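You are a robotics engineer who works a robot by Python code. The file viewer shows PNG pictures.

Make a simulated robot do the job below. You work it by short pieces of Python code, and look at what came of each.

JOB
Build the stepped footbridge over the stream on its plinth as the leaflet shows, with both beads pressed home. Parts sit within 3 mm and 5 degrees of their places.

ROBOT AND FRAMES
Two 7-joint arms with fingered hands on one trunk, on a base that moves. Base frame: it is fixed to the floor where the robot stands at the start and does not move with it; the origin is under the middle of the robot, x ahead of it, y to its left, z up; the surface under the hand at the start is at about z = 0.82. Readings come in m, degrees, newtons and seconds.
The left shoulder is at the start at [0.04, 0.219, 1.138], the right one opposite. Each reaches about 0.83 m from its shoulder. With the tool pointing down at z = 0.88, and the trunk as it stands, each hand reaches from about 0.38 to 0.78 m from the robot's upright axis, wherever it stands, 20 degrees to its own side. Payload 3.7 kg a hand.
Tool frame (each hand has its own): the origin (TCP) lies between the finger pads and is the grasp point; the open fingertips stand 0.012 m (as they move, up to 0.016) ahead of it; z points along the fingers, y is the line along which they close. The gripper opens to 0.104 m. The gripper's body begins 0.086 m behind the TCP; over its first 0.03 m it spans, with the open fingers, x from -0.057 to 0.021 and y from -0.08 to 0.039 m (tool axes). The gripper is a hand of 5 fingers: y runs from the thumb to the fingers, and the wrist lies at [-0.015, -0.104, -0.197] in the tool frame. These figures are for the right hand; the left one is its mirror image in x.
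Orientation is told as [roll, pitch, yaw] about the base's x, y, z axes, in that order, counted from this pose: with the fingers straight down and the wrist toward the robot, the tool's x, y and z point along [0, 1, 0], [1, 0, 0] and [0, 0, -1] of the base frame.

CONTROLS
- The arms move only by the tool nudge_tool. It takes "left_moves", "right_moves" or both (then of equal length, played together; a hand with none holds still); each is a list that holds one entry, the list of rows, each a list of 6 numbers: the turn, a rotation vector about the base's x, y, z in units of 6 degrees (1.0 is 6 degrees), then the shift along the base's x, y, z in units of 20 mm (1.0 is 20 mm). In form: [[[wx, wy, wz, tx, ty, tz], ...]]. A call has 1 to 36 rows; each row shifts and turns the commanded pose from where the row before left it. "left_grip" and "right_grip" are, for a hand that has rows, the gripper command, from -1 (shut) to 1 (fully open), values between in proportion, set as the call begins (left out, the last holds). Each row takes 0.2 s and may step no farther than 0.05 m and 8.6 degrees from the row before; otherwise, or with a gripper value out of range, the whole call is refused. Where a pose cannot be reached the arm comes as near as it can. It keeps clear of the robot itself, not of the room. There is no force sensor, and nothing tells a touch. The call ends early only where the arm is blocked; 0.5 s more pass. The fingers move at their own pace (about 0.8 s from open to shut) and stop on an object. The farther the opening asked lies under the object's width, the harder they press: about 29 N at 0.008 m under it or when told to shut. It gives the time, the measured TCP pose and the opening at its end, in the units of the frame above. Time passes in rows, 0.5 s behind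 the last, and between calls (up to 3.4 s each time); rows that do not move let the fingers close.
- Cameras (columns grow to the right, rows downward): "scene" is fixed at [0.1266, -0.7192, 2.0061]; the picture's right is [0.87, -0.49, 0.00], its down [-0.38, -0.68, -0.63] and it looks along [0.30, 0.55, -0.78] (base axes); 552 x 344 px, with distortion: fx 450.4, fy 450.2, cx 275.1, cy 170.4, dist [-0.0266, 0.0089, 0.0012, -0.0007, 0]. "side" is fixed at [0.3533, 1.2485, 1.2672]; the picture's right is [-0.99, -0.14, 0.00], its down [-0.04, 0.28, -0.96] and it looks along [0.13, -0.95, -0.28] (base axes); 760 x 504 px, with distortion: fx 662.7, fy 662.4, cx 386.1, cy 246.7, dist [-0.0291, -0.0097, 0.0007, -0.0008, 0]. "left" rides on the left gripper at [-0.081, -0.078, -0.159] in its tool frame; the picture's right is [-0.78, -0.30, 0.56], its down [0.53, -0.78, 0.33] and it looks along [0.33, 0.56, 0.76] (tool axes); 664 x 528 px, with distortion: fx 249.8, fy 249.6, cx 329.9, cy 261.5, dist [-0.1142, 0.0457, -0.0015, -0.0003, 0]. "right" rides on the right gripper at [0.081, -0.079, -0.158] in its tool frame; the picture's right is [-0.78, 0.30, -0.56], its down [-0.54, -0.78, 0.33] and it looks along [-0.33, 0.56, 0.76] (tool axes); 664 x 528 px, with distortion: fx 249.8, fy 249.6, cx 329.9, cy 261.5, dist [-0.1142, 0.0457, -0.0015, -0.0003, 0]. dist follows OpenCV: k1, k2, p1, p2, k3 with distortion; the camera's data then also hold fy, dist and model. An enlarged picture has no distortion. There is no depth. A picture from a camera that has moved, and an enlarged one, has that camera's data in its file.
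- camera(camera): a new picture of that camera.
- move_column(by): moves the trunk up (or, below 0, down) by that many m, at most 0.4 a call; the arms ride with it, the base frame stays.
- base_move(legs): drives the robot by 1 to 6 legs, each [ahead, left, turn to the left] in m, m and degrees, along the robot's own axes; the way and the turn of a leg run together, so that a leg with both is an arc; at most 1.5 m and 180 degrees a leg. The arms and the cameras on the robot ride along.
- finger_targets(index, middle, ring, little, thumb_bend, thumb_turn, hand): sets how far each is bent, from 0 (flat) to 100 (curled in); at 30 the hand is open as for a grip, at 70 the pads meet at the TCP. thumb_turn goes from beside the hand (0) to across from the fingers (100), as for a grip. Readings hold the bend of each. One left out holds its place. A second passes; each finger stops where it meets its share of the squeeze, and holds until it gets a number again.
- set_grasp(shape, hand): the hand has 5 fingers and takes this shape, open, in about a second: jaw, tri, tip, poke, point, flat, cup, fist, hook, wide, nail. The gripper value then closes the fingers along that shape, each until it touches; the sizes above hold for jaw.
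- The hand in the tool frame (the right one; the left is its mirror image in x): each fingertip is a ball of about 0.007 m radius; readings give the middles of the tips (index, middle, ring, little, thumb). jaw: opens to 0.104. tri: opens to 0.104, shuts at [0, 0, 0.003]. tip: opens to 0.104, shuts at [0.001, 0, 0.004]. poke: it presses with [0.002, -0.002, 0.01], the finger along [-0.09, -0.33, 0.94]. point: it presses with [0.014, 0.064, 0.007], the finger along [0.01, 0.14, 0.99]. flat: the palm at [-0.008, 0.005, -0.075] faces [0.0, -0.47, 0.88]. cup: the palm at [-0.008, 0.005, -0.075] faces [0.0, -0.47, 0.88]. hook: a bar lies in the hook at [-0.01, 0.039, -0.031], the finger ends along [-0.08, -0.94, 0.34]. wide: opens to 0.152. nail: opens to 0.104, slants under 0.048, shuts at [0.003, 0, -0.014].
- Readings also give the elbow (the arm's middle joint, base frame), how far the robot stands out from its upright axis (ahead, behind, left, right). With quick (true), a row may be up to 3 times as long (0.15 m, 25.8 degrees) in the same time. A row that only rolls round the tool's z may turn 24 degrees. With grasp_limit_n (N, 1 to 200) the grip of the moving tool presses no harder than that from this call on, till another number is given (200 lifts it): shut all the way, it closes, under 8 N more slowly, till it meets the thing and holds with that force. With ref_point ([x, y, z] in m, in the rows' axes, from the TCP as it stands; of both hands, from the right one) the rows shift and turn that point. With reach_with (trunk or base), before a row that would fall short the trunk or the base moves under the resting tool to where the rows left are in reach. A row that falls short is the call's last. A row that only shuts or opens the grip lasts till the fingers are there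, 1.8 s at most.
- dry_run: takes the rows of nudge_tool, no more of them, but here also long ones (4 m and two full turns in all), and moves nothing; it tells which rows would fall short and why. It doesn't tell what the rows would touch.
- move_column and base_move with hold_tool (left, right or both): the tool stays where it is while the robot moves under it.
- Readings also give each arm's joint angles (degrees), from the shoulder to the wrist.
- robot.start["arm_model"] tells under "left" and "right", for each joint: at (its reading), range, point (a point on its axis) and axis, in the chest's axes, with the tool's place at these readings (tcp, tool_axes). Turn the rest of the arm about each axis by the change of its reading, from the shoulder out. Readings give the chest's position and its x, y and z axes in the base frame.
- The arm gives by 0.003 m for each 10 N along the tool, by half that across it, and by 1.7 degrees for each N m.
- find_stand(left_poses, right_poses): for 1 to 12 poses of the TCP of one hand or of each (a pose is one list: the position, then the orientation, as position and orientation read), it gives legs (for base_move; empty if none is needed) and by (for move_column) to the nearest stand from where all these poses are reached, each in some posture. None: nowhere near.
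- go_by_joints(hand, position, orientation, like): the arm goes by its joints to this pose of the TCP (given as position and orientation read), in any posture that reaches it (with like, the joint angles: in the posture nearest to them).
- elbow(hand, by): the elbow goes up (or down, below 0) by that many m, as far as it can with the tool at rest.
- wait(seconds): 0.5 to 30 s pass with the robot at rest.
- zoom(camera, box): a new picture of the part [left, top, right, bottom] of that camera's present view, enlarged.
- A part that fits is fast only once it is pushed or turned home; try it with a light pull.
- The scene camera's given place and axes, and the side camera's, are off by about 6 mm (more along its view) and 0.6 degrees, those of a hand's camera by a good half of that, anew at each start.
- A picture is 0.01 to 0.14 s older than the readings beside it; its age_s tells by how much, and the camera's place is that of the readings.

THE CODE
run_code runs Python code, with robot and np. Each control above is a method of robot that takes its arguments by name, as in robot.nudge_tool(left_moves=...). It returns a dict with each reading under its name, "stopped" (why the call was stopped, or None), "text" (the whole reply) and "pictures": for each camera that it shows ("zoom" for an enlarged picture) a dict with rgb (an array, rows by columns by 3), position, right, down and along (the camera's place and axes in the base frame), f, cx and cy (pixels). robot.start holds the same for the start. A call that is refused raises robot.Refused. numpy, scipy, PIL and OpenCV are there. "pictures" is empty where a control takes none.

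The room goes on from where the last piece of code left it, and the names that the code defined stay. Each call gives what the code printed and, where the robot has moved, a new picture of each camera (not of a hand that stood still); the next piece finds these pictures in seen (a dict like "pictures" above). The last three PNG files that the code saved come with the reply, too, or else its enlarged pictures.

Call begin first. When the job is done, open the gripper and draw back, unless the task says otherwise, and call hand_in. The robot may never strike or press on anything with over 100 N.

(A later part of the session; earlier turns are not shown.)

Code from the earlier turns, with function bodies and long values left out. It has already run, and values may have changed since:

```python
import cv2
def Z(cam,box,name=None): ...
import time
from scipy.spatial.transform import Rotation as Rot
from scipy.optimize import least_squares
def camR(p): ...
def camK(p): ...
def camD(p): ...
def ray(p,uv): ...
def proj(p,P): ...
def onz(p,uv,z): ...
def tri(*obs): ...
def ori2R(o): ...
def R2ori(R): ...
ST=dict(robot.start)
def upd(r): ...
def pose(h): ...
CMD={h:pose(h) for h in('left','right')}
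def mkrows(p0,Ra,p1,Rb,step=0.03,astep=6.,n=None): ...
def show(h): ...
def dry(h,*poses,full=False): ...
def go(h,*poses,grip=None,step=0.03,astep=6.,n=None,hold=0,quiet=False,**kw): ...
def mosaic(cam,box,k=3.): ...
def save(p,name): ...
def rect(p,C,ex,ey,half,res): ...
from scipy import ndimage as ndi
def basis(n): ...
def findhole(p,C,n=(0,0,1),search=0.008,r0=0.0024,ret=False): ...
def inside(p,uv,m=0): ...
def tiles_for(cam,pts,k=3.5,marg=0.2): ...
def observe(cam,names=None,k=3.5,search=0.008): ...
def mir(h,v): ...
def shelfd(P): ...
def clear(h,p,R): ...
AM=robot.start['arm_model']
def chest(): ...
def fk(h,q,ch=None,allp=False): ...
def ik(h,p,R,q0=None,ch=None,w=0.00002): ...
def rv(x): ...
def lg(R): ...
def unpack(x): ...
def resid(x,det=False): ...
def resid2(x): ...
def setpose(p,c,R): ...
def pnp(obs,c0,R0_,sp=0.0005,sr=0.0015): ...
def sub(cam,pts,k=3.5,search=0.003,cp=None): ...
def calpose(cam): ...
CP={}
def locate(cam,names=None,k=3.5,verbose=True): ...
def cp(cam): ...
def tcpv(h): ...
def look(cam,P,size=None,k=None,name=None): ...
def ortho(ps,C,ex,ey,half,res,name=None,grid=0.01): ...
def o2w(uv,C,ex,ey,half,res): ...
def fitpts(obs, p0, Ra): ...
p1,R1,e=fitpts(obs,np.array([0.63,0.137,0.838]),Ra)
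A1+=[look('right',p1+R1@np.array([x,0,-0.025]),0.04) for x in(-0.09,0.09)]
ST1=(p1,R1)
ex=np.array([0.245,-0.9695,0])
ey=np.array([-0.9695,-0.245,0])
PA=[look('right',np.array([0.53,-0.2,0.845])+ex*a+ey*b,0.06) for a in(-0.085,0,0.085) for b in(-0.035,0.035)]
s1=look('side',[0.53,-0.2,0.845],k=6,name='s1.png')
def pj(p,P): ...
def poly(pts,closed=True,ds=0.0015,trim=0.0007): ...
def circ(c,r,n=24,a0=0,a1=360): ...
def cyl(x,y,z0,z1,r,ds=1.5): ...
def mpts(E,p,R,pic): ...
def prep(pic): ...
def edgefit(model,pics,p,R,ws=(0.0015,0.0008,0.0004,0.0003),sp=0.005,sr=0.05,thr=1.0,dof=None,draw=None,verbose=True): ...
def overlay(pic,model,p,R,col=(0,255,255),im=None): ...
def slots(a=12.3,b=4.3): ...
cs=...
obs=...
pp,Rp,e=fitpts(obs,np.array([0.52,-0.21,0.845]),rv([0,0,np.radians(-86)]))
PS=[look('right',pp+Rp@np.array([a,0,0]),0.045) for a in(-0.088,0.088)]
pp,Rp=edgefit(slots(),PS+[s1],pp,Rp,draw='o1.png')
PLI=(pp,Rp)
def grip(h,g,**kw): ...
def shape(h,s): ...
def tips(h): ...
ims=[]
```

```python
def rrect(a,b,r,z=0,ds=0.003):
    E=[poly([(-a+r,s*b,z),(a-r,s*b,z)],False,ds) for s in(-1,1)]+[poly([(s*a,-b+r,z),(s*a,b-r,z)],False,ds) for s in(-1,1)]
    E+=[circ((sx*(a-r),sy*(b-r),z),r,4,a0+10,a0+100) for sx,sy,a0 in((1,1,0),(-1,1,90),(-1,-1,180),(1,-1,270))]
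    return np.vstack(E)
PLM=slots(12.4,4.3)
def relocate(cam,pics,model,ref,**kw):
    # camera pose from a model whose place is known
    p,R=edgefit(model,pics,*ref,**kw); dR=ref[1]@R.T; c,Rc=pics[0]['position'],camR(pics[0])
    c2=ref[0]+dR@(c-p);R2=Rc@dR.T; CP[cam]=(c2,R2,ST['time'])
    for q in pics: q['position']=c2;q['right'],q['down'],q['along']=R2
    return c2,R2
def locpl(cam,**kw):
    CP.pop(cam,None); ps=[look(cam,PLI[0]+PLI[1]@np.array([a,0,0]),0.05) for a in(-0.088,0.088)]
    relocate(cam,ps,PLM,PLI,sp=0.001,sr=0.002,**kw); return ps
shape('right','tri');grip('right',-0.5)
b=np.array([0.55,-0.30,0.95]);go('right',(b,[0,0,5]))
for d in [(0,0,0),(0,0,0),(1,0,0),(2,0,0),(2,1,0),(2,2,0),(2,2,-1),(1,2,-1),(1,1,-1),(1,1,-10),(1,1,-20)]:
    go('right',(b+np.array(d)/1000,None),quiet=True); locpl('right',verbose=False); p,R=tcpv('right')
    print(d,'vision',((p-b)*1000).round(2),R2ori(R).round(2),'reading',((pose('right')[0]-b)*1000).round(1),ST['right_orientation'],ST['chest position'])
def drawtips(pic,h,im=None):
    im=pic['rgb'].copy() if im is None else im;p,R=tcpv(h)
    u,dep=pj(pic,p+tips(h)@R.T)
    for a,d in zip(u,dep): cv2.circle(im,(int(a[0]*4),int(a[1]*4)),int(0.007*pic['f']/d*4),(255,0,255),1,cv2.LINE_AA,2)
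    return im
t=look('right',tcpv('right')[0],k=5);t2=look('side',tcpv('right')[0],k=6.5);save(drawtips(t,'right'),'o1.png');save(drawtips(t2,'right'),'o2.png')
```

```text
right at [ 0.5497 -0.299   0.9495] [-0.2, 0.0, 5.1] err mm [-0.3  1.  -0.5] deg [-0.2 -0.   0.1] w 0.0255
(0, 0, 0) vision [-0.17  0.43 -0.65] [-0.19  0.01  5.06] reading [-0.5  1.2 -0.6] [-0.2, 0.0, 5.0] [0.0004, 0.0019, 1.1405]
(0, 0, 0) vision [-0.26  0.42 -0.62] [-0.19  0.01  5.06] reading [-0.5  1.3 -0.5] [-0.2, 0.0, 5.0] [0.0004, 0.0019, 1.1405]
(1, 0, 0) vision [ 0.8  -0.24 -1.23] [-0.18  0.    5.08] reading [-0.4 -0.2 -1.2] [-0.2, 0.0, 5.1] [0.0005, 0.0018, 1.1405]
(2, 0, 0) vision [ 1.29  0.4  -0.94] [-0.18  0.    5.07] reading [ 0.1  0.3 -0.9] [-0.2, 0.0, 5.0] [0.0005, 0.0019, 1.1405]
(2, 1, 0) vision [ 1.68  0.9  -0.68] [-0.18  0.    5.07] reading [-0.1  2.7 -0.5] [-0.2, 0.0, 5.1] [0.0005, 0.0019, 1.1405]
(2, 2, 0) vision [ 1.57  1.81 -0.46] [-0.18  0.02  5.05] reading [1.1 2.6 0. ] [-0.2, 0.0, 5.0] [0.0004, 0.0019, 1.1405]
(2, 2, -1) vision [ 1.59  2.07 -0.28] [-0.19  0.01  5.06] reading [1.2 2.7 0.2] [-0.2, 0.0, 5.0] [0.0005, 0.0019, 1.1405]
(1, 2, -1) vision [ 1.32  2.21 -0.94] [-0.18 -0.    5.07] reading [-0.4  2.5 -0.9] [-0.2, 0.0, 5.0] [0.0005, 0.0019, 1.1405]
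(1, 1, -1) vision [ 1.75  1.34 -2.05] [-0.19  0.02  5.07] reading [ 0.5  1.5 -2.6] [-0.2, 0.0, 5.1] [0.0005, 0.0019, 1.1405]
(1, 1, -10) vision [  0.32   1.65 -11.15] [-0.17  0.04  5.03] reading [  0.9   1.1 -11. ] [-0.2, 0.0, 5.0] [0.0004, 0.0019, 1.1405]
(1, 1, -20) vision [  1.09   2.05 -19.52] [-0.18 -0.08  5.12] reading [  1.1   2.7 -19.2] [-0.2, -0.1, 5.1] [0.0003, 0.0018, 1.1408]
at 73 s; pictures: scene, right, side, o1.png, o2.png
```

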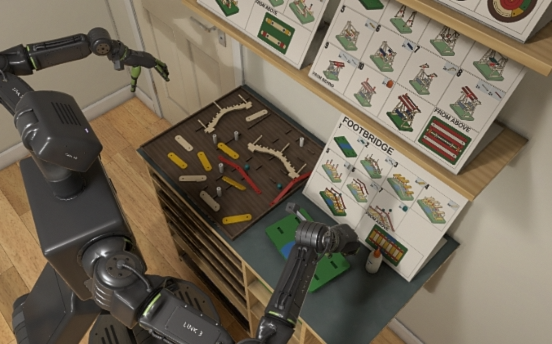

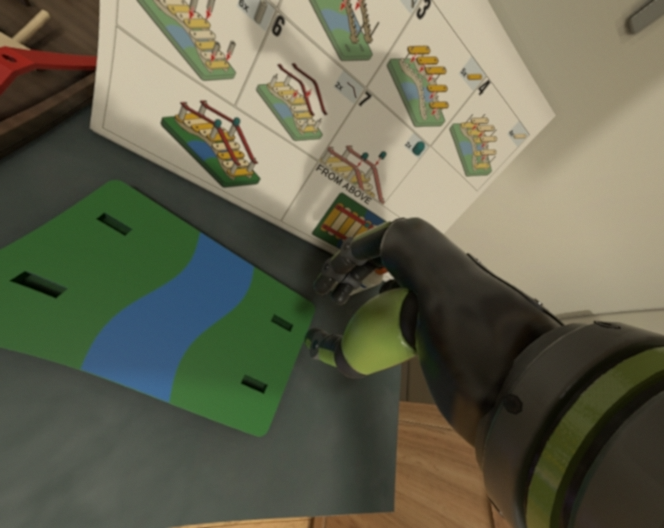

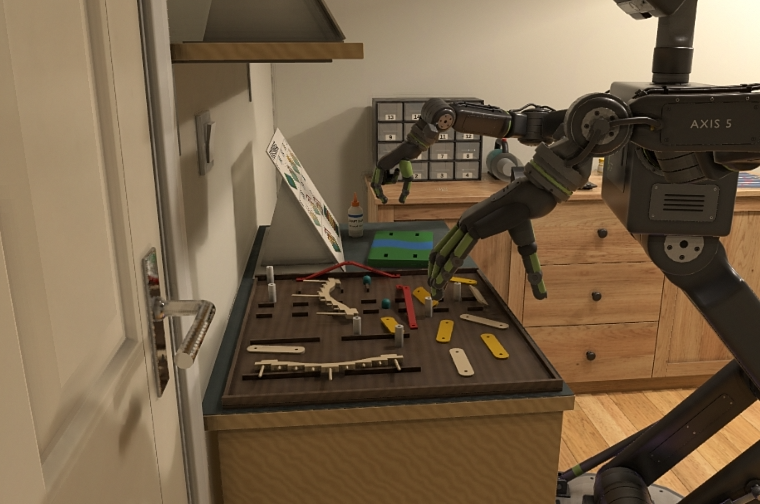

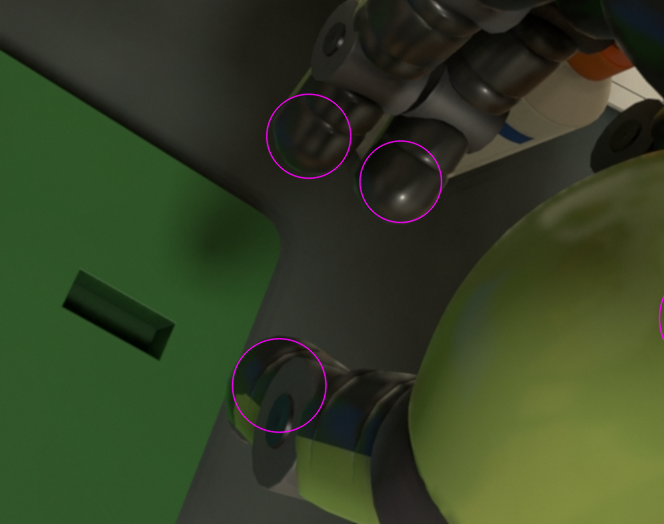

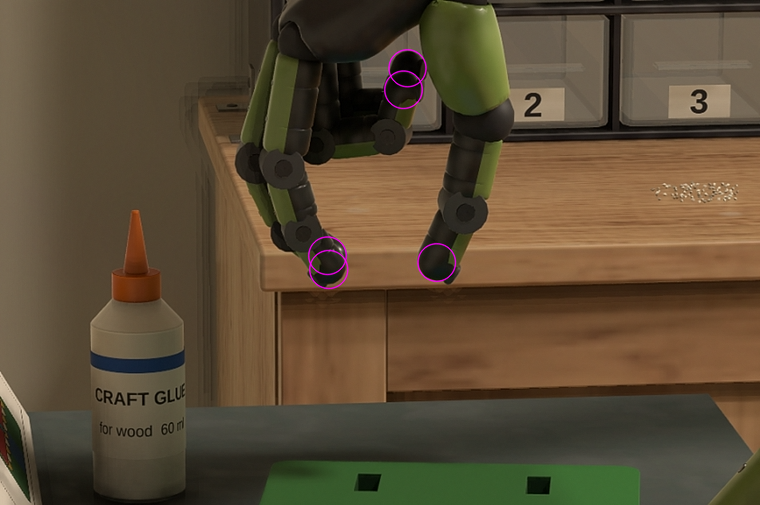

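```python
half=[(12,0),(12,-8),(36,-8),(36,-16),(60,-16),(60,-24),(84,-24),(84,-32),(108,-32),(108,-44),(100,-44),(100,-52),(98.5,-53.4),(77.5,-53.4),(76,-52),(76,-44)]
und=[(80,-43),(60,-38),(36,-25.3),(12,-18.7)]
def strface(y):
    a=poly([(-x,y,z) for x,z in half[::-1]]+[(x,y,z) for x,z in half],False,0.002)
    b=poly([(x,y,z) for x,z in [(75,-41.75)]+und[1:]]+[(-x,y,z) for x,z in ([(75,-41.75)]+und[1:])[::-1]],False,0.002)
    return np.vstack([a,b])
POSTS=np.vstack([cyl(x,0,z+6,z+44,2,2) for x,z in((-96,-32),(0,0),(96,-32))])
_SF={s_:np.vstack([strface(4*s_),POSTS]) for s_ in(-1,1)}
def STRM(c): return _SF[1 if c[1]>0 else -1]
ST1=edgefit(STRM,A1+[look('side',ST1[0],k=6)],*ST1); print(ST1)
def T(p,R): M=np.eye(4);M[:3,:3]=R;M[:3,3]=p;return M
def pR(M): return M[:3,3].copy(),M[:3,:3].copy()
def axes(y,z): y=np.array(y,float);z=np.array(z,float);z/=np.linalg.norm(z);y-=z*(y@z);y/=np.linalg.norm(y);return np.c_[np.cross(y,z),y,z]
GL=T([-0.067,-0.0045,-0.0297],axes([0.06,0,1],[0,1,0]))   # left tool in the stringer frame
GRa=T([0,0,-0.0065],axes([0,1,0],[0,0,-1]));GRb=T([0,0,-0.0065],axes([0,-1,0],[0,0,-1]))
pk=pR(T(*ST1)@GL);print('pick',pk[0],R2ori(pk[1]),ik('left',*pk))
def margin(h,q): rg=np.array(AM[h]['range']);return np.minimum(q-rg[:,0],rg[:,1]-q).min()
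QL=np.array([70,50,-50,100,65,-70,20.]);QR=np.array([72,45,-55,100,65,-70,20.])
def search(GL,GR,yaws,rolls,poss):
    res=[]
    for yw in yaws:
      for rl in rolls:
        for ps in poss:
            Ms=T(ps,Rot.from_euler('xz',[rl,yw],degrees=True).as_matrix())
            a,b=pR(Ms@GL),pR(Ms@GR);ql,el=ik('left',*a,QL)
            if el>1: continue
            qr,er=ik('right',*b,QR)
            if er>1: continue
            res.append((min(margin('left',ql),margin('right',qr)),yw,rl,ps,ql,qr,clear('left',*a)[0],clear('right',*b)[0]))
    res.sort(key=lambda r:-r[0]);return res
t=time.time()
for nm,G in(('a',GRa),('b',GRb)):
    res=search(GL,G,[-60,-90,-120,-150,-180],[-20,-45,-70],[(0.45,0.0,1.0),(0.5,0.05,1.0)])
    for r in res[:4]: print(nm,r)
print(time.time()-t)
save(overlay(A1[1],STRM,*ST1),'o1.png')
```

```text
edgefit inl 980/1272 med 0.073 mm d [0.02 0.16 0.27] [ 0.05 -0.38 -0.04]
(array([0.6292, 0.1376, 0.8404]), array([[ 0.3678,  0.0962,  0.9249],
       [-0.9292,  0.0772,  0.3614],
       [-0.0366, -0.9924,  0.1178]]))
pick [0.5766 0.1887 0.8438] [ 2.517  -6.6252 17.8904] (array([ 63.7,  36.2, -74.7,  96.5,  26.2, -82.8,  76.7]), 0.0)
a (np.float64(21.299999999999997), -150, -70, (0.45, 0.0, 1.0), array([ 59.7,  41.8, -49.2, 107.9,  81.3, -57.8, -10. ]), array([ 75.4,  26.2, -63.2,  84.3, 104.5, -93.7, 118.5]), np.float64(0.093), np.float64(0.088))
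a (np.float64(20.900000000000006), -180, -70, (0.5, 0.05, 1.0), array([ 67.7,  20.3, -36.2,  58.9,  98.8, -89.8, -63.5]), array([ 69.6,  20. , -55.7,  88.6,  85.1, -86.3, 151.1]), np.float64(0.031), np.float64(0.1))
a (np.float64(16.5), -150, -70, (0.5, 0.05, 1.0), array([ 58.9,  40.6, -42.8,  94.6,  88.8, -62.7, -25.4]), array([ 76. ,  11.3, -57.8,  63.9,  95.8, -98.5, 112. ]), np.float64(0.051), np.float64(0.041))
a (np.float64(16.19999999999999), -180, -70, (0.45, 0.0, 1.0), array([ 62.7,  22.4, -39.9,  77.5,  98.8, -82.2, -51. ]), array([ 69.5,  33.6, -58.9, 104.7,  91.4, -82.4, 155.8]), np.float64(0.034), np.float64(0.155))
b (np.float64(35.900000000000006), -180, -45, (0.45, 0.0, 1.0), array([ 46.9,  18. , -23.2,  74.8, 107.9, -79.1, -66.6]), array([ 39.4,  23.8, -27.2,  97. , 106.1, -67.1, -52.1]), np.float64(0.127), np.float64(0.199))
b (np.float64(31.3), -180, -70, (0.45, 0.0, 1.0), array([ 62.7,  22.4, -39.9,  77.5,  98.8, -82.2, -51. ]), array([ 25.8,   8.3,  -9.7,  89.6, 114.6, -73.9, -69.5]), np.float64(0.034), np.float64(0.271))
b (np.float64(29.3), -180, -20, (0.45, 0.0, 1.0), array([ 37.9,   6.3,  -7.4,  64.2, 116. , -85. , -82.9]), array([ 59.4,  28.5, -45.6,  98. ,  96.9, -71.8, -34.4]), np.float64(0.231), np.float64(0.142))
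b (np.float64(26.099999999999994), -180, -45, (0.5, 0.05, 1.0), array([ 56. ,  16.9, -20. ,  53.8, 108.3, -88.9, -76.5]), array([ 47.4,  14.3, -30.9,  81.8, 103.2, -67. , -56.6]), np.float64(0.126), np.float64(0.159))
12.7655348777771
at 73 s; pictures: o1.png
```

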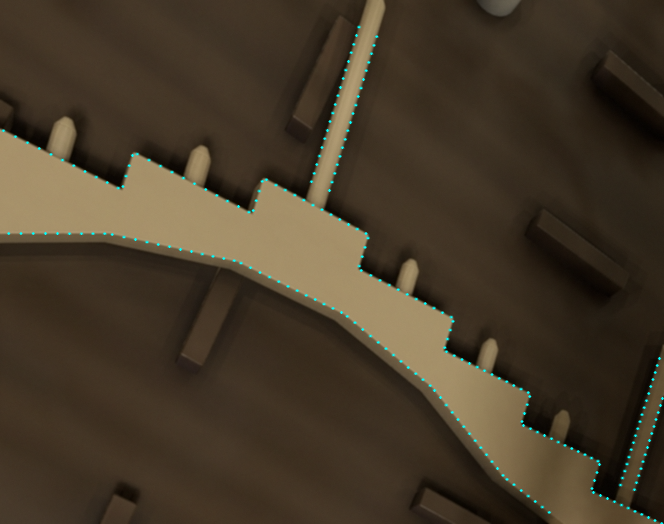

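```python
def W(w): return w/0.104*2-1
go('right',([0.50,-0.28,1.0],[0,0,20]))
shape('left','tip');grip('left',W(0.036));print(tips('left'))
GL=T([-0.067,-0.0048,-0.0297],axes([0.08,0,1],[0,1,0]))
pk=pR(T(*ST1)@GL)
hov=(pk[0]-pk[1][:,2]*0.03,pk[1])
dry('left',([0.48,0.30,0.96],[0,0,10]),(hov[0]+[0,0,0.05],hov[1]),hov)
go('left',([0.48,0.30,0.96],[0,0,10]),(hov[0]+[0,0,0.05],hov[1]),hov)
def seestr(cam,S,xs=(-0.075,0,0.075),size=0.045,extra=[],**kw):
    ps=[look(cam,S[0]+S[1]@np.array([x,0,-0.02]),size) for x in xs]
    return edgefit(STRM,ps+extra,*S,**kw),ps
def tipsin(h,S):
    p,R=tcpv(h);return ((p+tips(h)@R.T-S[0])@S[1]*1000).round(1)
S,ps=seestr('left',ST1);print(tipsin('left',S))
save(np.hstack([drawtips(q,'left',overlay(q,STRM,*S)) for q in ps[:2]]),'o1.png')
```

```text
right at [ 0.4992 -0.2773  1.0002] [-0.2, 0.1, 20.1] err mm [-0.8  2.7  0.2] deg [-0.2  0.   0.1] w 0.0255
[[-0.0002  0.0241  0.0042]
 [ 0.0088 -0.0031 -0.047 ]
 [ 0.0253 -0.007  -0.0545]
 [ 0.0368 -0.0092 -0.0617]
 [ 0.0003 -0.026   0.0027]]
every row is in reach
left fingertips at the last pose, as now bent (base frame): [[0.597, 0.193, 0.874], [0.562, 0.189, 0.922], [0.554, 0.203, 0.93], [0.548, 0.213, 0.937], [0.549, 0.178, 0.869]]
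left at [0.5729 0.1871 0.8758] [2.7, -6.7, 16.7] err mm [-0.8  0.7  1.9] deg [ 0.1 -0.1 -0. ] w 0.0381
edgefit inl 476/505 med 0.044 mm d [ 1.06  0.23 -0.66] [ 0.02 -0.07 -0.03]
[[ -65.7  -34.1   -6.1]
 [ -77.2  -84.6  -33.4]
 [ -93.9  -92.1  -35.9]
 [-105.6  -99.3  -37.2]
 [ -70.6  -34.8  -56.8]]
at 82 s; pictures: scene, right, left, side, o1.png
```

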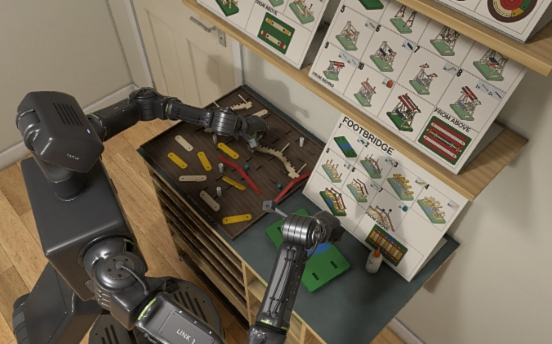

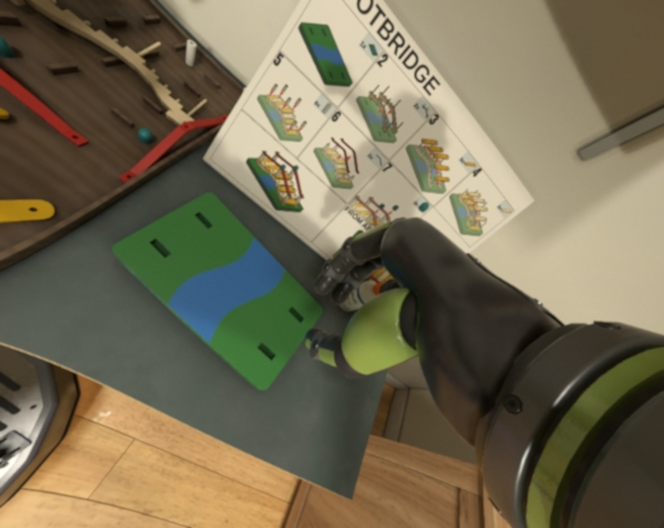

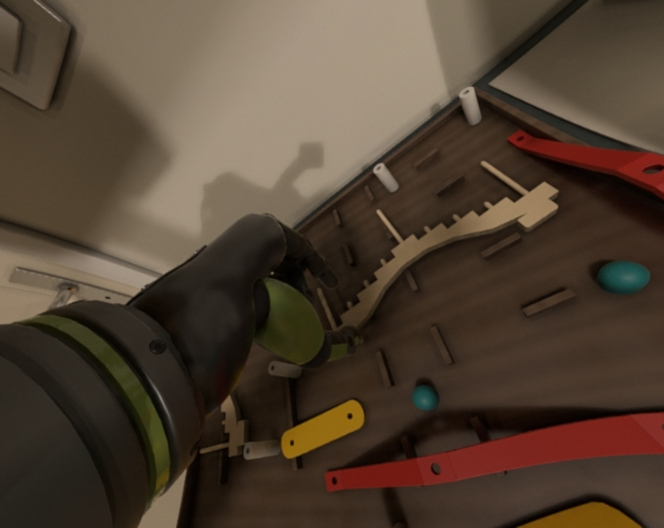

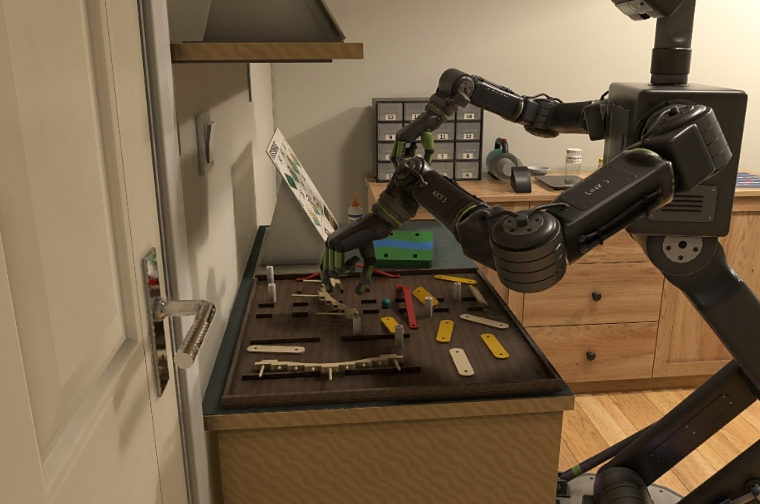

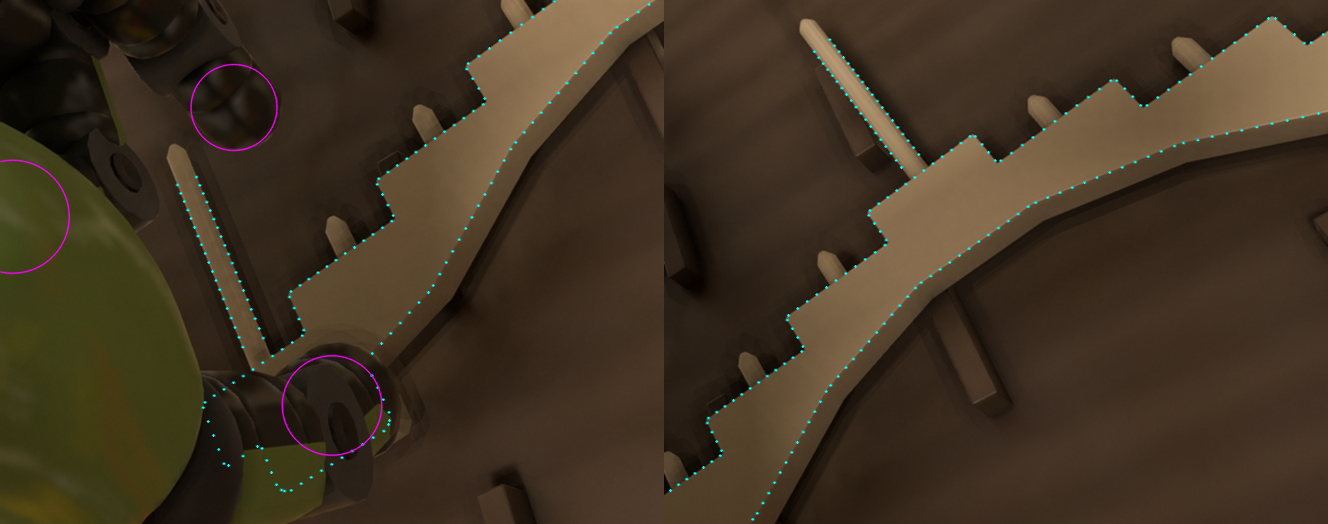

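```python
def corr(h,pd,Rd,gain=1.,**kw):
    p,R=tcpv(h);c,C=CMD[h]
    return go(h,(c+gain*(pd-p),rv(gain*lg(Rd@R.T))@C),**kw)
def mid(h):
    t=tips(h)
    return (t[4]+(t[0]+t[1])/2)/2 if ST[h+'_shape'] in('tri',) else (t[0]+t[4])/2
def aim(h,S,mt,Rt,**kw):
    Rd=S[1]@Rt; return corr(h,S[0]+S[1]@(np.array(mt)/1000)-Rd@mid(h),Rd,**kw)
Rg=axes([0.04,0,1],[0,1,0])
aim('left',S,[-66.4,-14,-29.7],Rg,step=0.01);S,ps=seestr('left',S,xs=(-0.06,0.03));print(tipsin('left',S)[[0,4]])
aim('left',S,[-66.4,-1.3,-29.7],Rg,step=0.005);S,ps=seestr('left',S,xs=(-0.06,0.03));print(tipsin('left',S)[[0,4]])
q=look('side',tcpv('left')[0],k=6.5)
save(drawtips(ps[0],'left',overlay(ps[0],STRM,*S)),'o1.png');save(drawtips(q,'left'),'o2.png')
```

```text
left at [0.5763 0.1876 0.8559] [2.4, -6.9, 18.8] err mm [-1.7  0.6  2.2] deg [ 0.2 -0.2 -0.2] w 0.0381
edgefit inl 290/342 med 0.043 mm d [-0.08 -0.17  0.89] [ 0.02 -0.19  0.02]
[[-65.2 -13.2  -5. ]
 [-68.2 -14.  -55.8]]
left at [0.581  0.188  0.8446] [2.7, -6.8, 19.3] err mm [1. 0. 3.] deg [0.5 0.  0.1] w 0.0381
edgefit inl 281/346 med 0.043 mm d [ 0.69 -0.31 -0.22] [0.18 0.16 0.03]
[[-64.2  -1.4  -2.4]
 [-66.8  -2.3 -53.2]]
at 84 s; pictures: scene, left, side, o1.png, o2.png
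```

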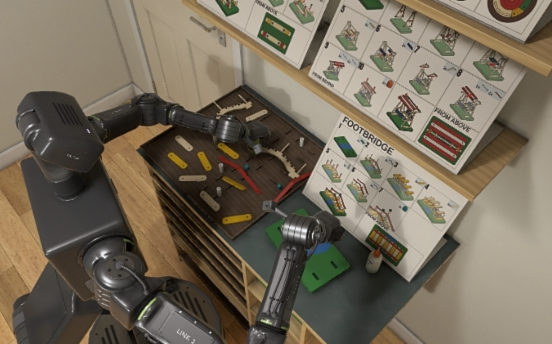

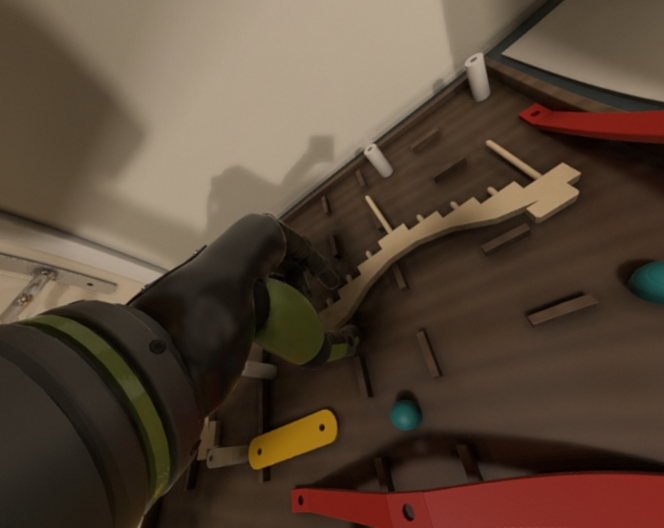

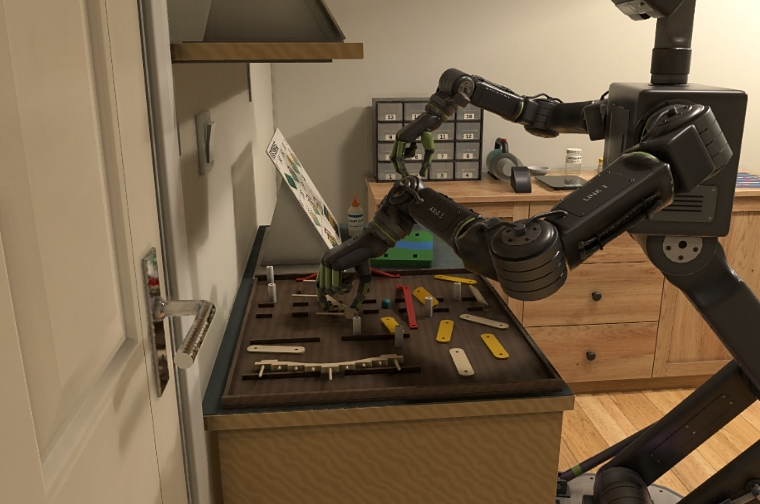

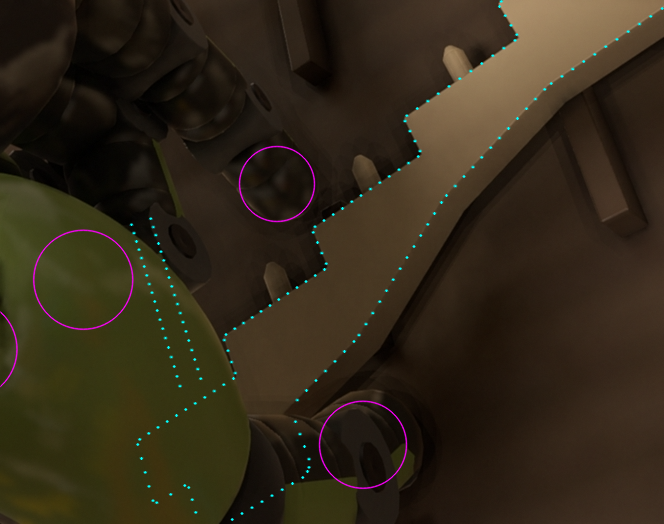

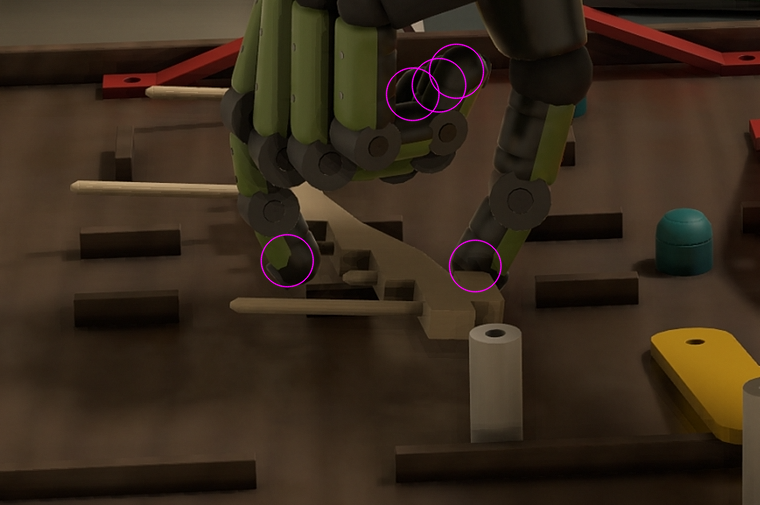

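```python
aim('left',S,[-66.4,-1.3,-29.7],Rg,gain=0.7);S,ps=seestr('left',S,xs=(-0.06,0.03));print(tipsin('left',S)[[0,4]])
grip('left',-1,grasp_limit_n=6);print(ST['left_gripper_width'],tips('left')[[0,4]])
S,ps=seestr('left',S,xs=(-0.06,0.03),ws=(0.003,0.0015,0.0008,0.0004,0.0003));print(tipsin('left',S)[[0,4]])
q=look('side',tcpv('left')[0],k=6.5)
save(drawtips(ps[0],'left',overlay(ps[0],STRM,*S)),'o1.png');save(overlay(q,STRM,*S),'o2.png')
```

```text
left at [0.5791 0.1894 0.8434] [2.5, -6.9, 19.3] err mm [0.5 1.3 2.3] deg [ 0.4 -0.1  0.2] w 0.0381
edgefit inl 276/341 med 0.042 mm d [-1.25  0.45  0.12] [-0.12 -0.16  0.02]
[[-65.3  -0.3  -2.7]
 [-67.9  -1.2 -53.6]]
0.0181 [[-0.0001  0.0143  0.0042]
 [-0.0009 -0.0133  0.0017]]
edgefit inl 87/337 med 0.139 mm d [-2.2  -2.7   4.99] [-1.95 -4.33 -2.3 ]
[[-67.8   1.  -12.6]
 [-66.9  -3.1 -40. ]]
at 87 s; pictures: scene, left, side, o1.png, o2.png
```

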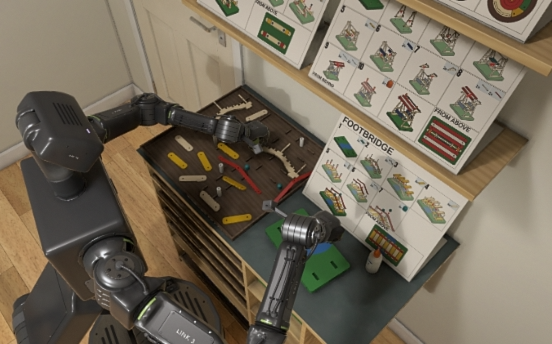

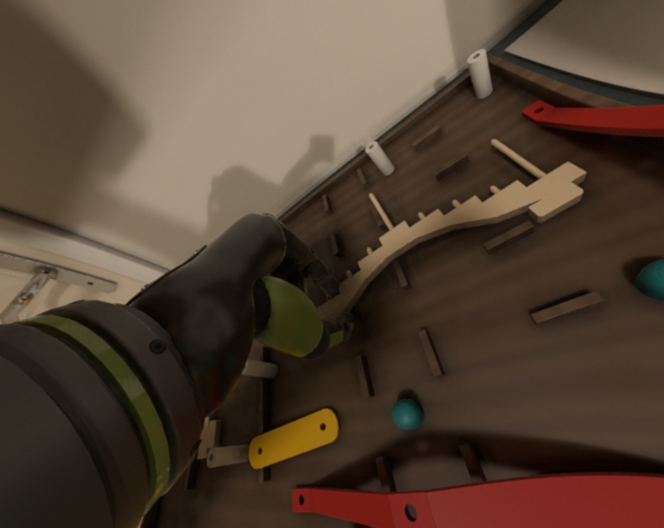

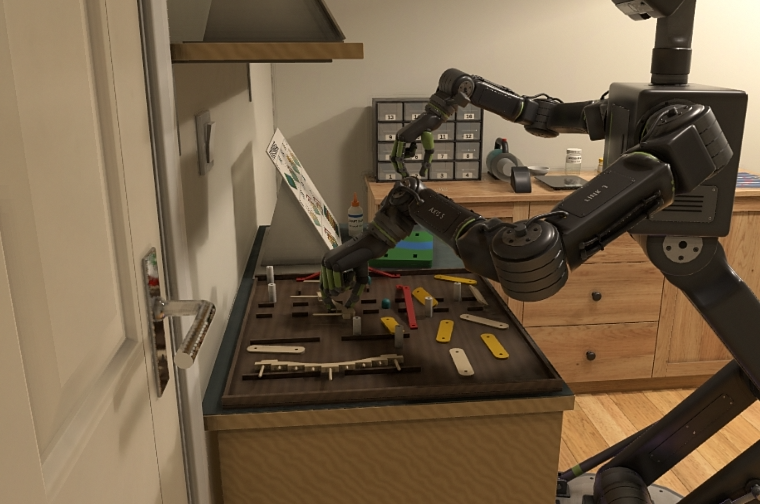

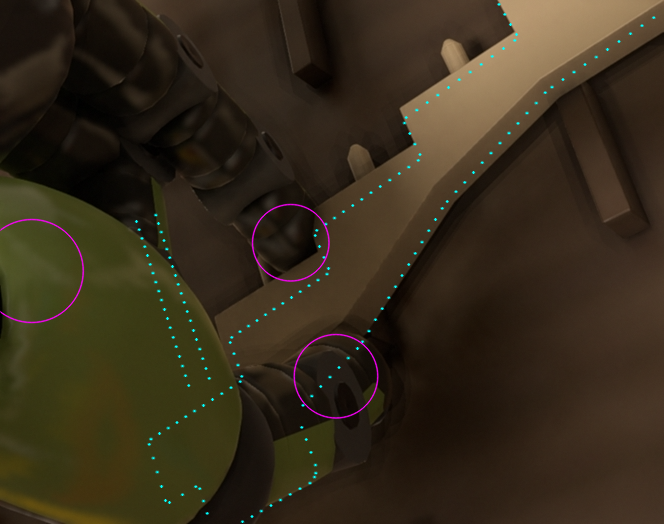

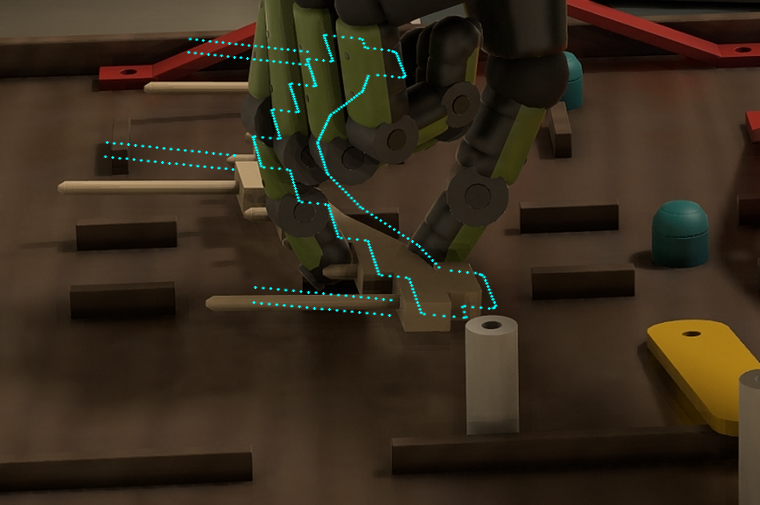

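```python
def gmaps(pic,sig):
    key=('gm',round(sig,1))
    if key not in pic:
        g=prep(pic);gx=cv2.Sobel(g,cv2.CV_32F,1,0)/8;gy=cv2.Sobel(g,cv2.CV_32F,0,1)/8
        a=(gx*gx).sum(2);b=(gx*gy).sum(2);c=(gy*gy).sum(2);m=np.sqrt(a+c)+1e-6;w=np.clip((m-0.8)/4,0,1)/m**2
        pic[key]=cv2.GaussianBlur(np.dstack([(a-c)*w,2*b*w]),(0,0),sig)*sig
    return pic[key]
def coarse(model,pics,p,R,sp=0.004,sr=0.06,ctr=(0,0,0),N=500,seed=0,sigs=(0.0016,0.0012,0.0009,0.0007,0.0005,0.0004,0.0003,0.0003)):
    rng=np.random.default_rng(seed);ctr=np.array(ctr,float);C=p+R@ctr
    mu=np.zeros(6);S0_=np.r_[np.ones(3)*sp,np.ones(3)*sr];cov=np.diag(S0_**2);D=[]
    for pic in pics:
        E=model(R.T@(pic['position']-p)) if callable(model) else model
        X,Tt=mpts(E,p,R,pic);u,dep=pj(pic,X);H,W_=pic['rgb'].shape[:2];ok=(u[:,0]>0)&(u[:,0]<W_)&(u[:,1]>0)&(u[:,1]<H)&(dep>0.02)
        if ok.sum()<5: continue
        t=pj(pic,X+Tt*1e-4)[0]-u;an=np.arctan2(t[:,1],t[:,0])+np.pi/2
        D.append((pic,X[ok]-C,np.c_[np.cos(2*an),np.sin(2*an)][ok],np.median(dep[ok])))
    for sg in sigs:
      for rep in range(2):
        xs=rng.multivariate_normal(mu,cov,N);xs[0]=mu;Rs=Rot.from_rotvec(xs[:,3:]).as_matrix();sc=np.zeros(N)
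        for pic,X,nn,dep in D:
            G=gmaps(pic,max(1.,sg*pic['f']/dep));Y=np.einsum('nij,kj->nki',Rs,X)+C+xs[:,None,:3]
            u=pj(pic,Y.reshape(-1,3))[0].reshape(N,-1,2).astype(np.float32);v=cv2.remap(G,u[...,0],u[...,1],cv2.INTER_LINEAR)
            sc+=np.clip((v*nn).sum(2),0,None).sum(1)
        sc*=1-0.004*((xs/S0_)**2).sum(1)
        el=xs[np.argsort(-sc)[:N//10]];mu=el.mean(0);cov=0.7*np.cov(el.T)*1.5+0.3*cov*0.6+np.diag((S0_*0.02)**2)
    Rn=rv(mu[3:])@R;return C+mu[:3]-Rn@ctr,Rn
def seestr(cam,S,xs=(-0.075,0,0.075),size=0.045,extra=[],wide=False,ctr=(0,0,-0.02),sp=0.004,sr=0.06,**kw):
    ps=[look(cam,S[0]+S[1]@np.array([x,0,-0.02]),size) for x in xs]
    if wide: S=coarse(STRM,ps+extra,*S,sp=sp,sr=sr,ctr=ctr)
    return edgefit(STRM,ps+extra,*S,**kw),ps
S,ps=seestr('left',ST1,wide=True,ctr=(-0.06,0,-0.03),extra=[q]);print(tipsin('left',S)[[0,4]],S)
save(drawtips(ps[0],'left',overlay(ps[0],STRM,*S)),'o1.png');save(overlay(q,STRM,*S),'o2.png')
```

```text
edgefit inl 563/892 med 0.049 mm d [-0.04  0.01  0.05] [-0.15  0.14 -0.07]
[[-66.4   0.  -16.9]
 [-65.5  -1.2 -44.6]] (array([0.6316, 0.138 , 0.8394]), array([[ 0.3354,  0.0566,  0.9404],
       [-0.9413,  0.0611,  0.332 ],
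       [-0.0387, -0.9965,  0.0738]]))
at 87 s; pictures: o1.png, o2.png
```

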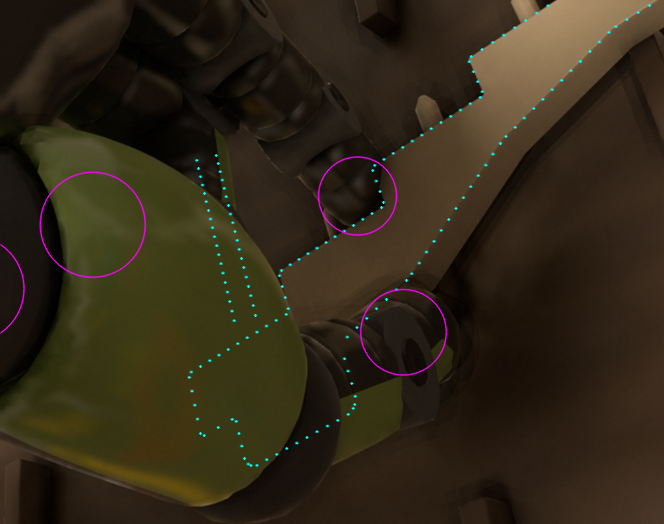

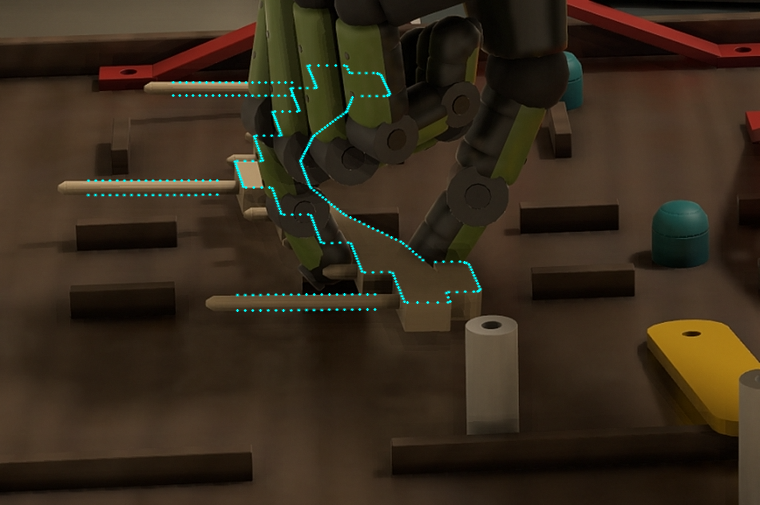

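```python
def inhand(h,S): return np.linalg.inv(T(*tcpv(h)))@T(*S)
def held(h,G): return pR(T(*tcpv(h))@G)
def dT(A,B): D=np.linalg.inv(A)@B; return (D[:3,3]*1000).round(1),np.degrees(lg(D[:3,:3])).round(1)
def up(h,d,**kw): return go(h,(CMD[h][0]+(np.array([0,0,d]) if np.isscalar(d) else np.array(d)),None),**kw)
G0=inhand('left',S)
grip('left',-1,grasp_limit_n=12)
up('left',0.024,step=0.008)
S,ps=seestr('left',held('left',G0),wide=True,ctr=(-0.066,0,-0.03),sp=0.002,sr=0.08);G1=inhand('left',S);print(dT(G0,G1),tipsin('left',S)[[0,4]],ST['left_gripper_width'])
q=look('side',tcpv('left')[0],k=6.5)
save(overlay(q,STRM,*S),'o2.png')
```

```text
left at [0.5801 0.1876 0.868 ] [2.5, -6.9, 19.2] err mm [ 1.5 -0.5  2.9] deg [ 0.4 -0.1  0.1] w 0.0131
edgefit inl 395/508 med 0.044 mm d [-0.21 -0.09  0.46] [ 0.27 -0.1   0.14]
(array([ 0.7,  8.8, -4.2]), array([2.1, 4.4, 8. ])) [[-65.2  -1.5 -19.7]
 [-64.6  -0.8 -43.5]] 0.0131
at 90 s; pictures: scene, left, side, o2.png
```

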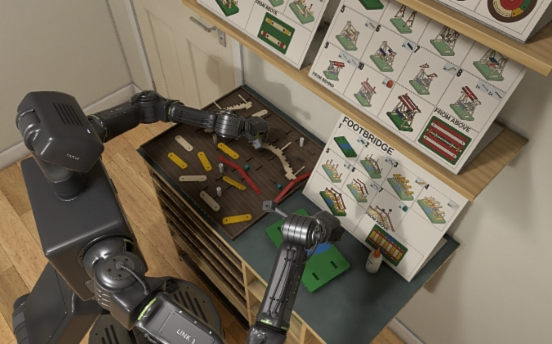

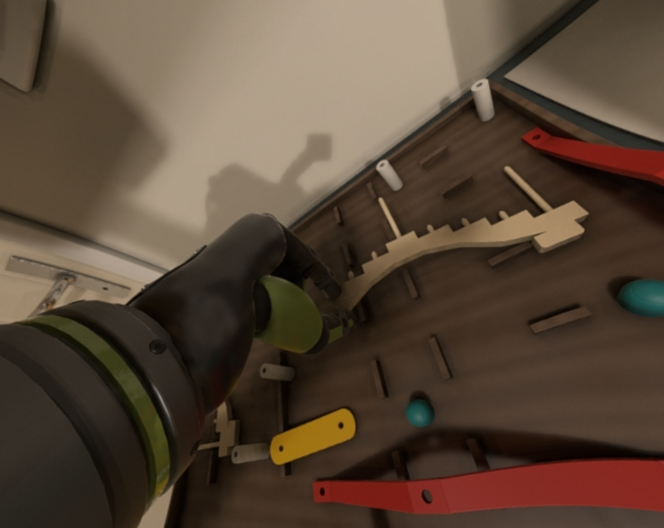

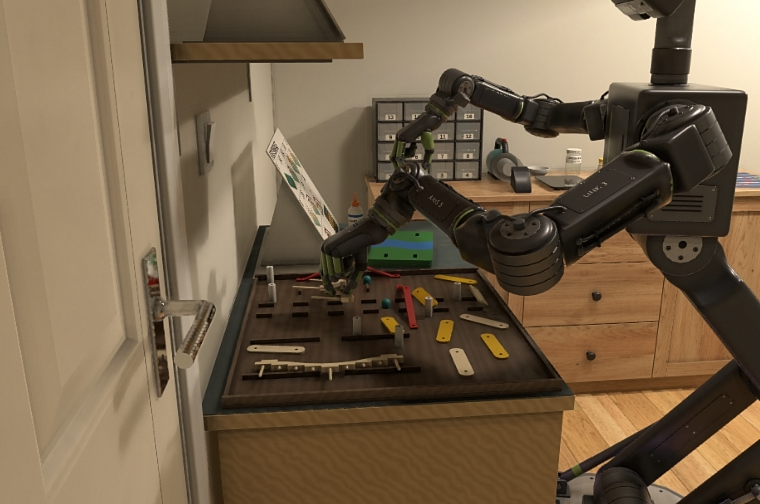

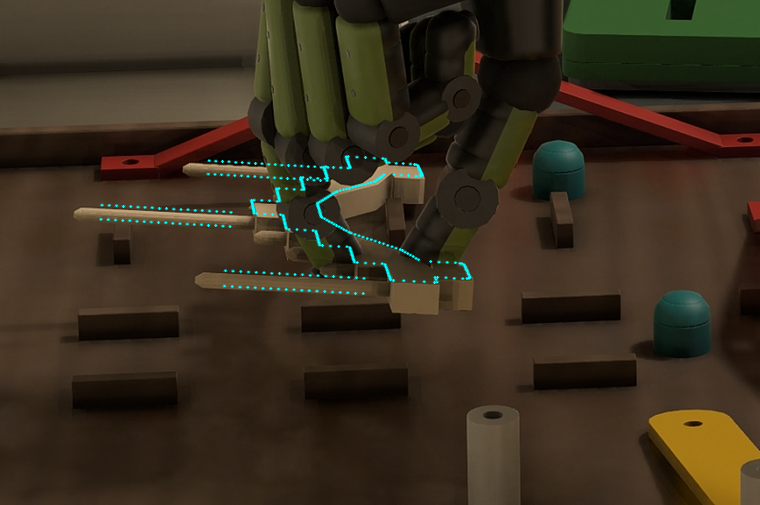

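```python
def lowest(S): return ((S[0]+np.array([[x,4,z] for x,z in half]+[[-x,4,z] for x,z in half])/1000@S[1].T)[:,2].min()-0.8266)*1000
print('lowest',lowest(S))
up('left',0.016,step=0.008)
S,ps=seestr('left',held('left',G1),wide=True,ctr=(-0.066,0,-0.03),sp=0.002,sr=0.08);G2=inhand('left',S);print(dT(G1,G2),tipsin('left',S)[[0,4]],ST['left_gripper_width'],lowest(S))
q=look('side',tcpv('left')[0],k=6.5)
save(overlay(q,STRM,*S),'o2.png')
```

```text
lowest 0.5992013238166338
left at [0.5778 0.1878 0.8832] [2.4, -6.9, 19.2] err mm [-0.8 -0.3  2.1] deg [ 0.3 -0.1  0.1] w 0.0134
edgefit inl 394/500 med 0.047 mm d [-0.16 -0.09  0.4 ] [ 0.24 -0.2   0.07]
(array([-0.5,  6.6,  0.3]), array([-1.4, -0.2,  5.4])) [[-65.2  -1.4 -19.9]
 [-64.4  -2.5 -43. ]] 0.0134 1.0661834665441905
at 91 s; pictures: scene, left, side, o2.png
```

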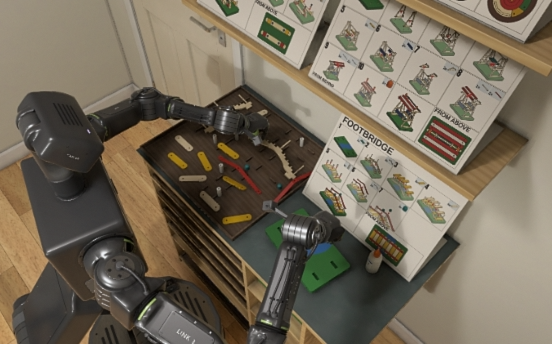

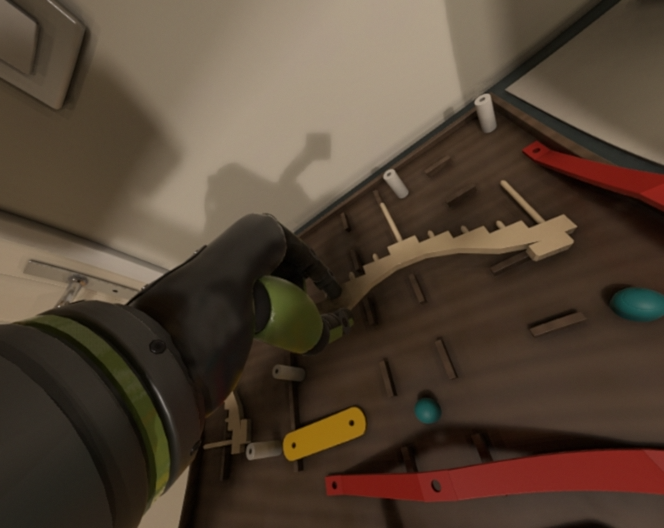

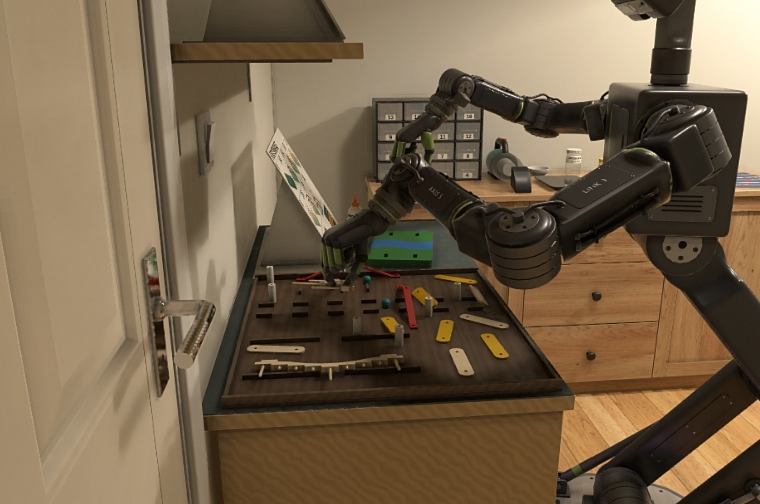

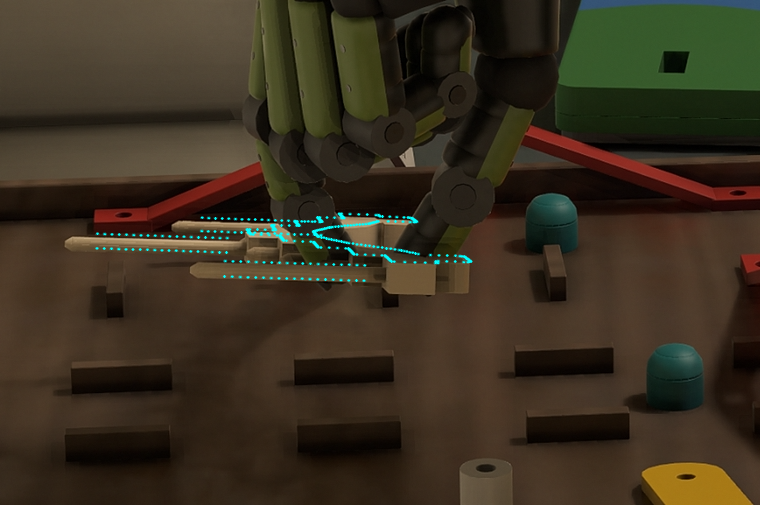

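```python
up('left',-0.039,step=0.008)
S,ps=seestr('left',held('left',G0),wide=True,ctr=(-0.066,0,-0.03),sp=0.002,sr=0.06);print(tipsin('left',S)[[0,4]],ST['left_gripper_width'],lowest(S))
grip('left',W(0.036))
S,ps=seestr('left',S,wide=True,ctr=(-0.066,0,-0.03),sp=0.002,sr=0.04);print(tipsin('left',S)[[0,4]],ST['left_gripper_width'],lowest(S))
up('left',0.04,step=0.01)
S,ps=seestr('left',S,extra=[look('side',S[0],k=6)]);ST1=S;print(S)
save(overlay(ps[1],STRM,*S),'o2.png')
```

```text
left at [0.5772 0.1871 0.8457] [2.5, -6.8, 19.3] err mm [-1.4 -1.   3.6] deg [ 0.3 -0.   0.2] w 0.0135
edgefit inl 391/495 med 0.042 mm d [-0.05  0.02  0.17] [ 0.04 -0.05  0.02]
[[-65.2  -1.8 -20.1]
 [-64.4  -2.7 -43.3]] 0.0135 0.9687603893557828
edgefit inl 241/502 med 0.058 mm d [ 0.55  0.36 -0.83] [-0.88  0.26 -0.45]
[[-67.3  -5.5 -14.4]
 [-65.3   2.3 -67.7]] 0.0431 0.830651259675852
left at [0.5794 0.189  0.8855] [2.5, -6.8, 19.3] err mm [0.8 0.9 3.4] deg [ 0.3 -0.   0.2] w 0.038
edgefit inl 252/888 med 0.128 mm d [ 0.75  0.31 -0.6 ] [ 0.2  -1.39  0.68]
(array([0.6388, 0.138 , 0.8352]), array([[ 0.3126, -0.0284,  0.9495],
       [-0.9487,  0.0407,  0.3136],
       [-0.0475, -0.9988, -0.0142]]))
at 95 s; pictures: scene, left, side, o2.png
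```

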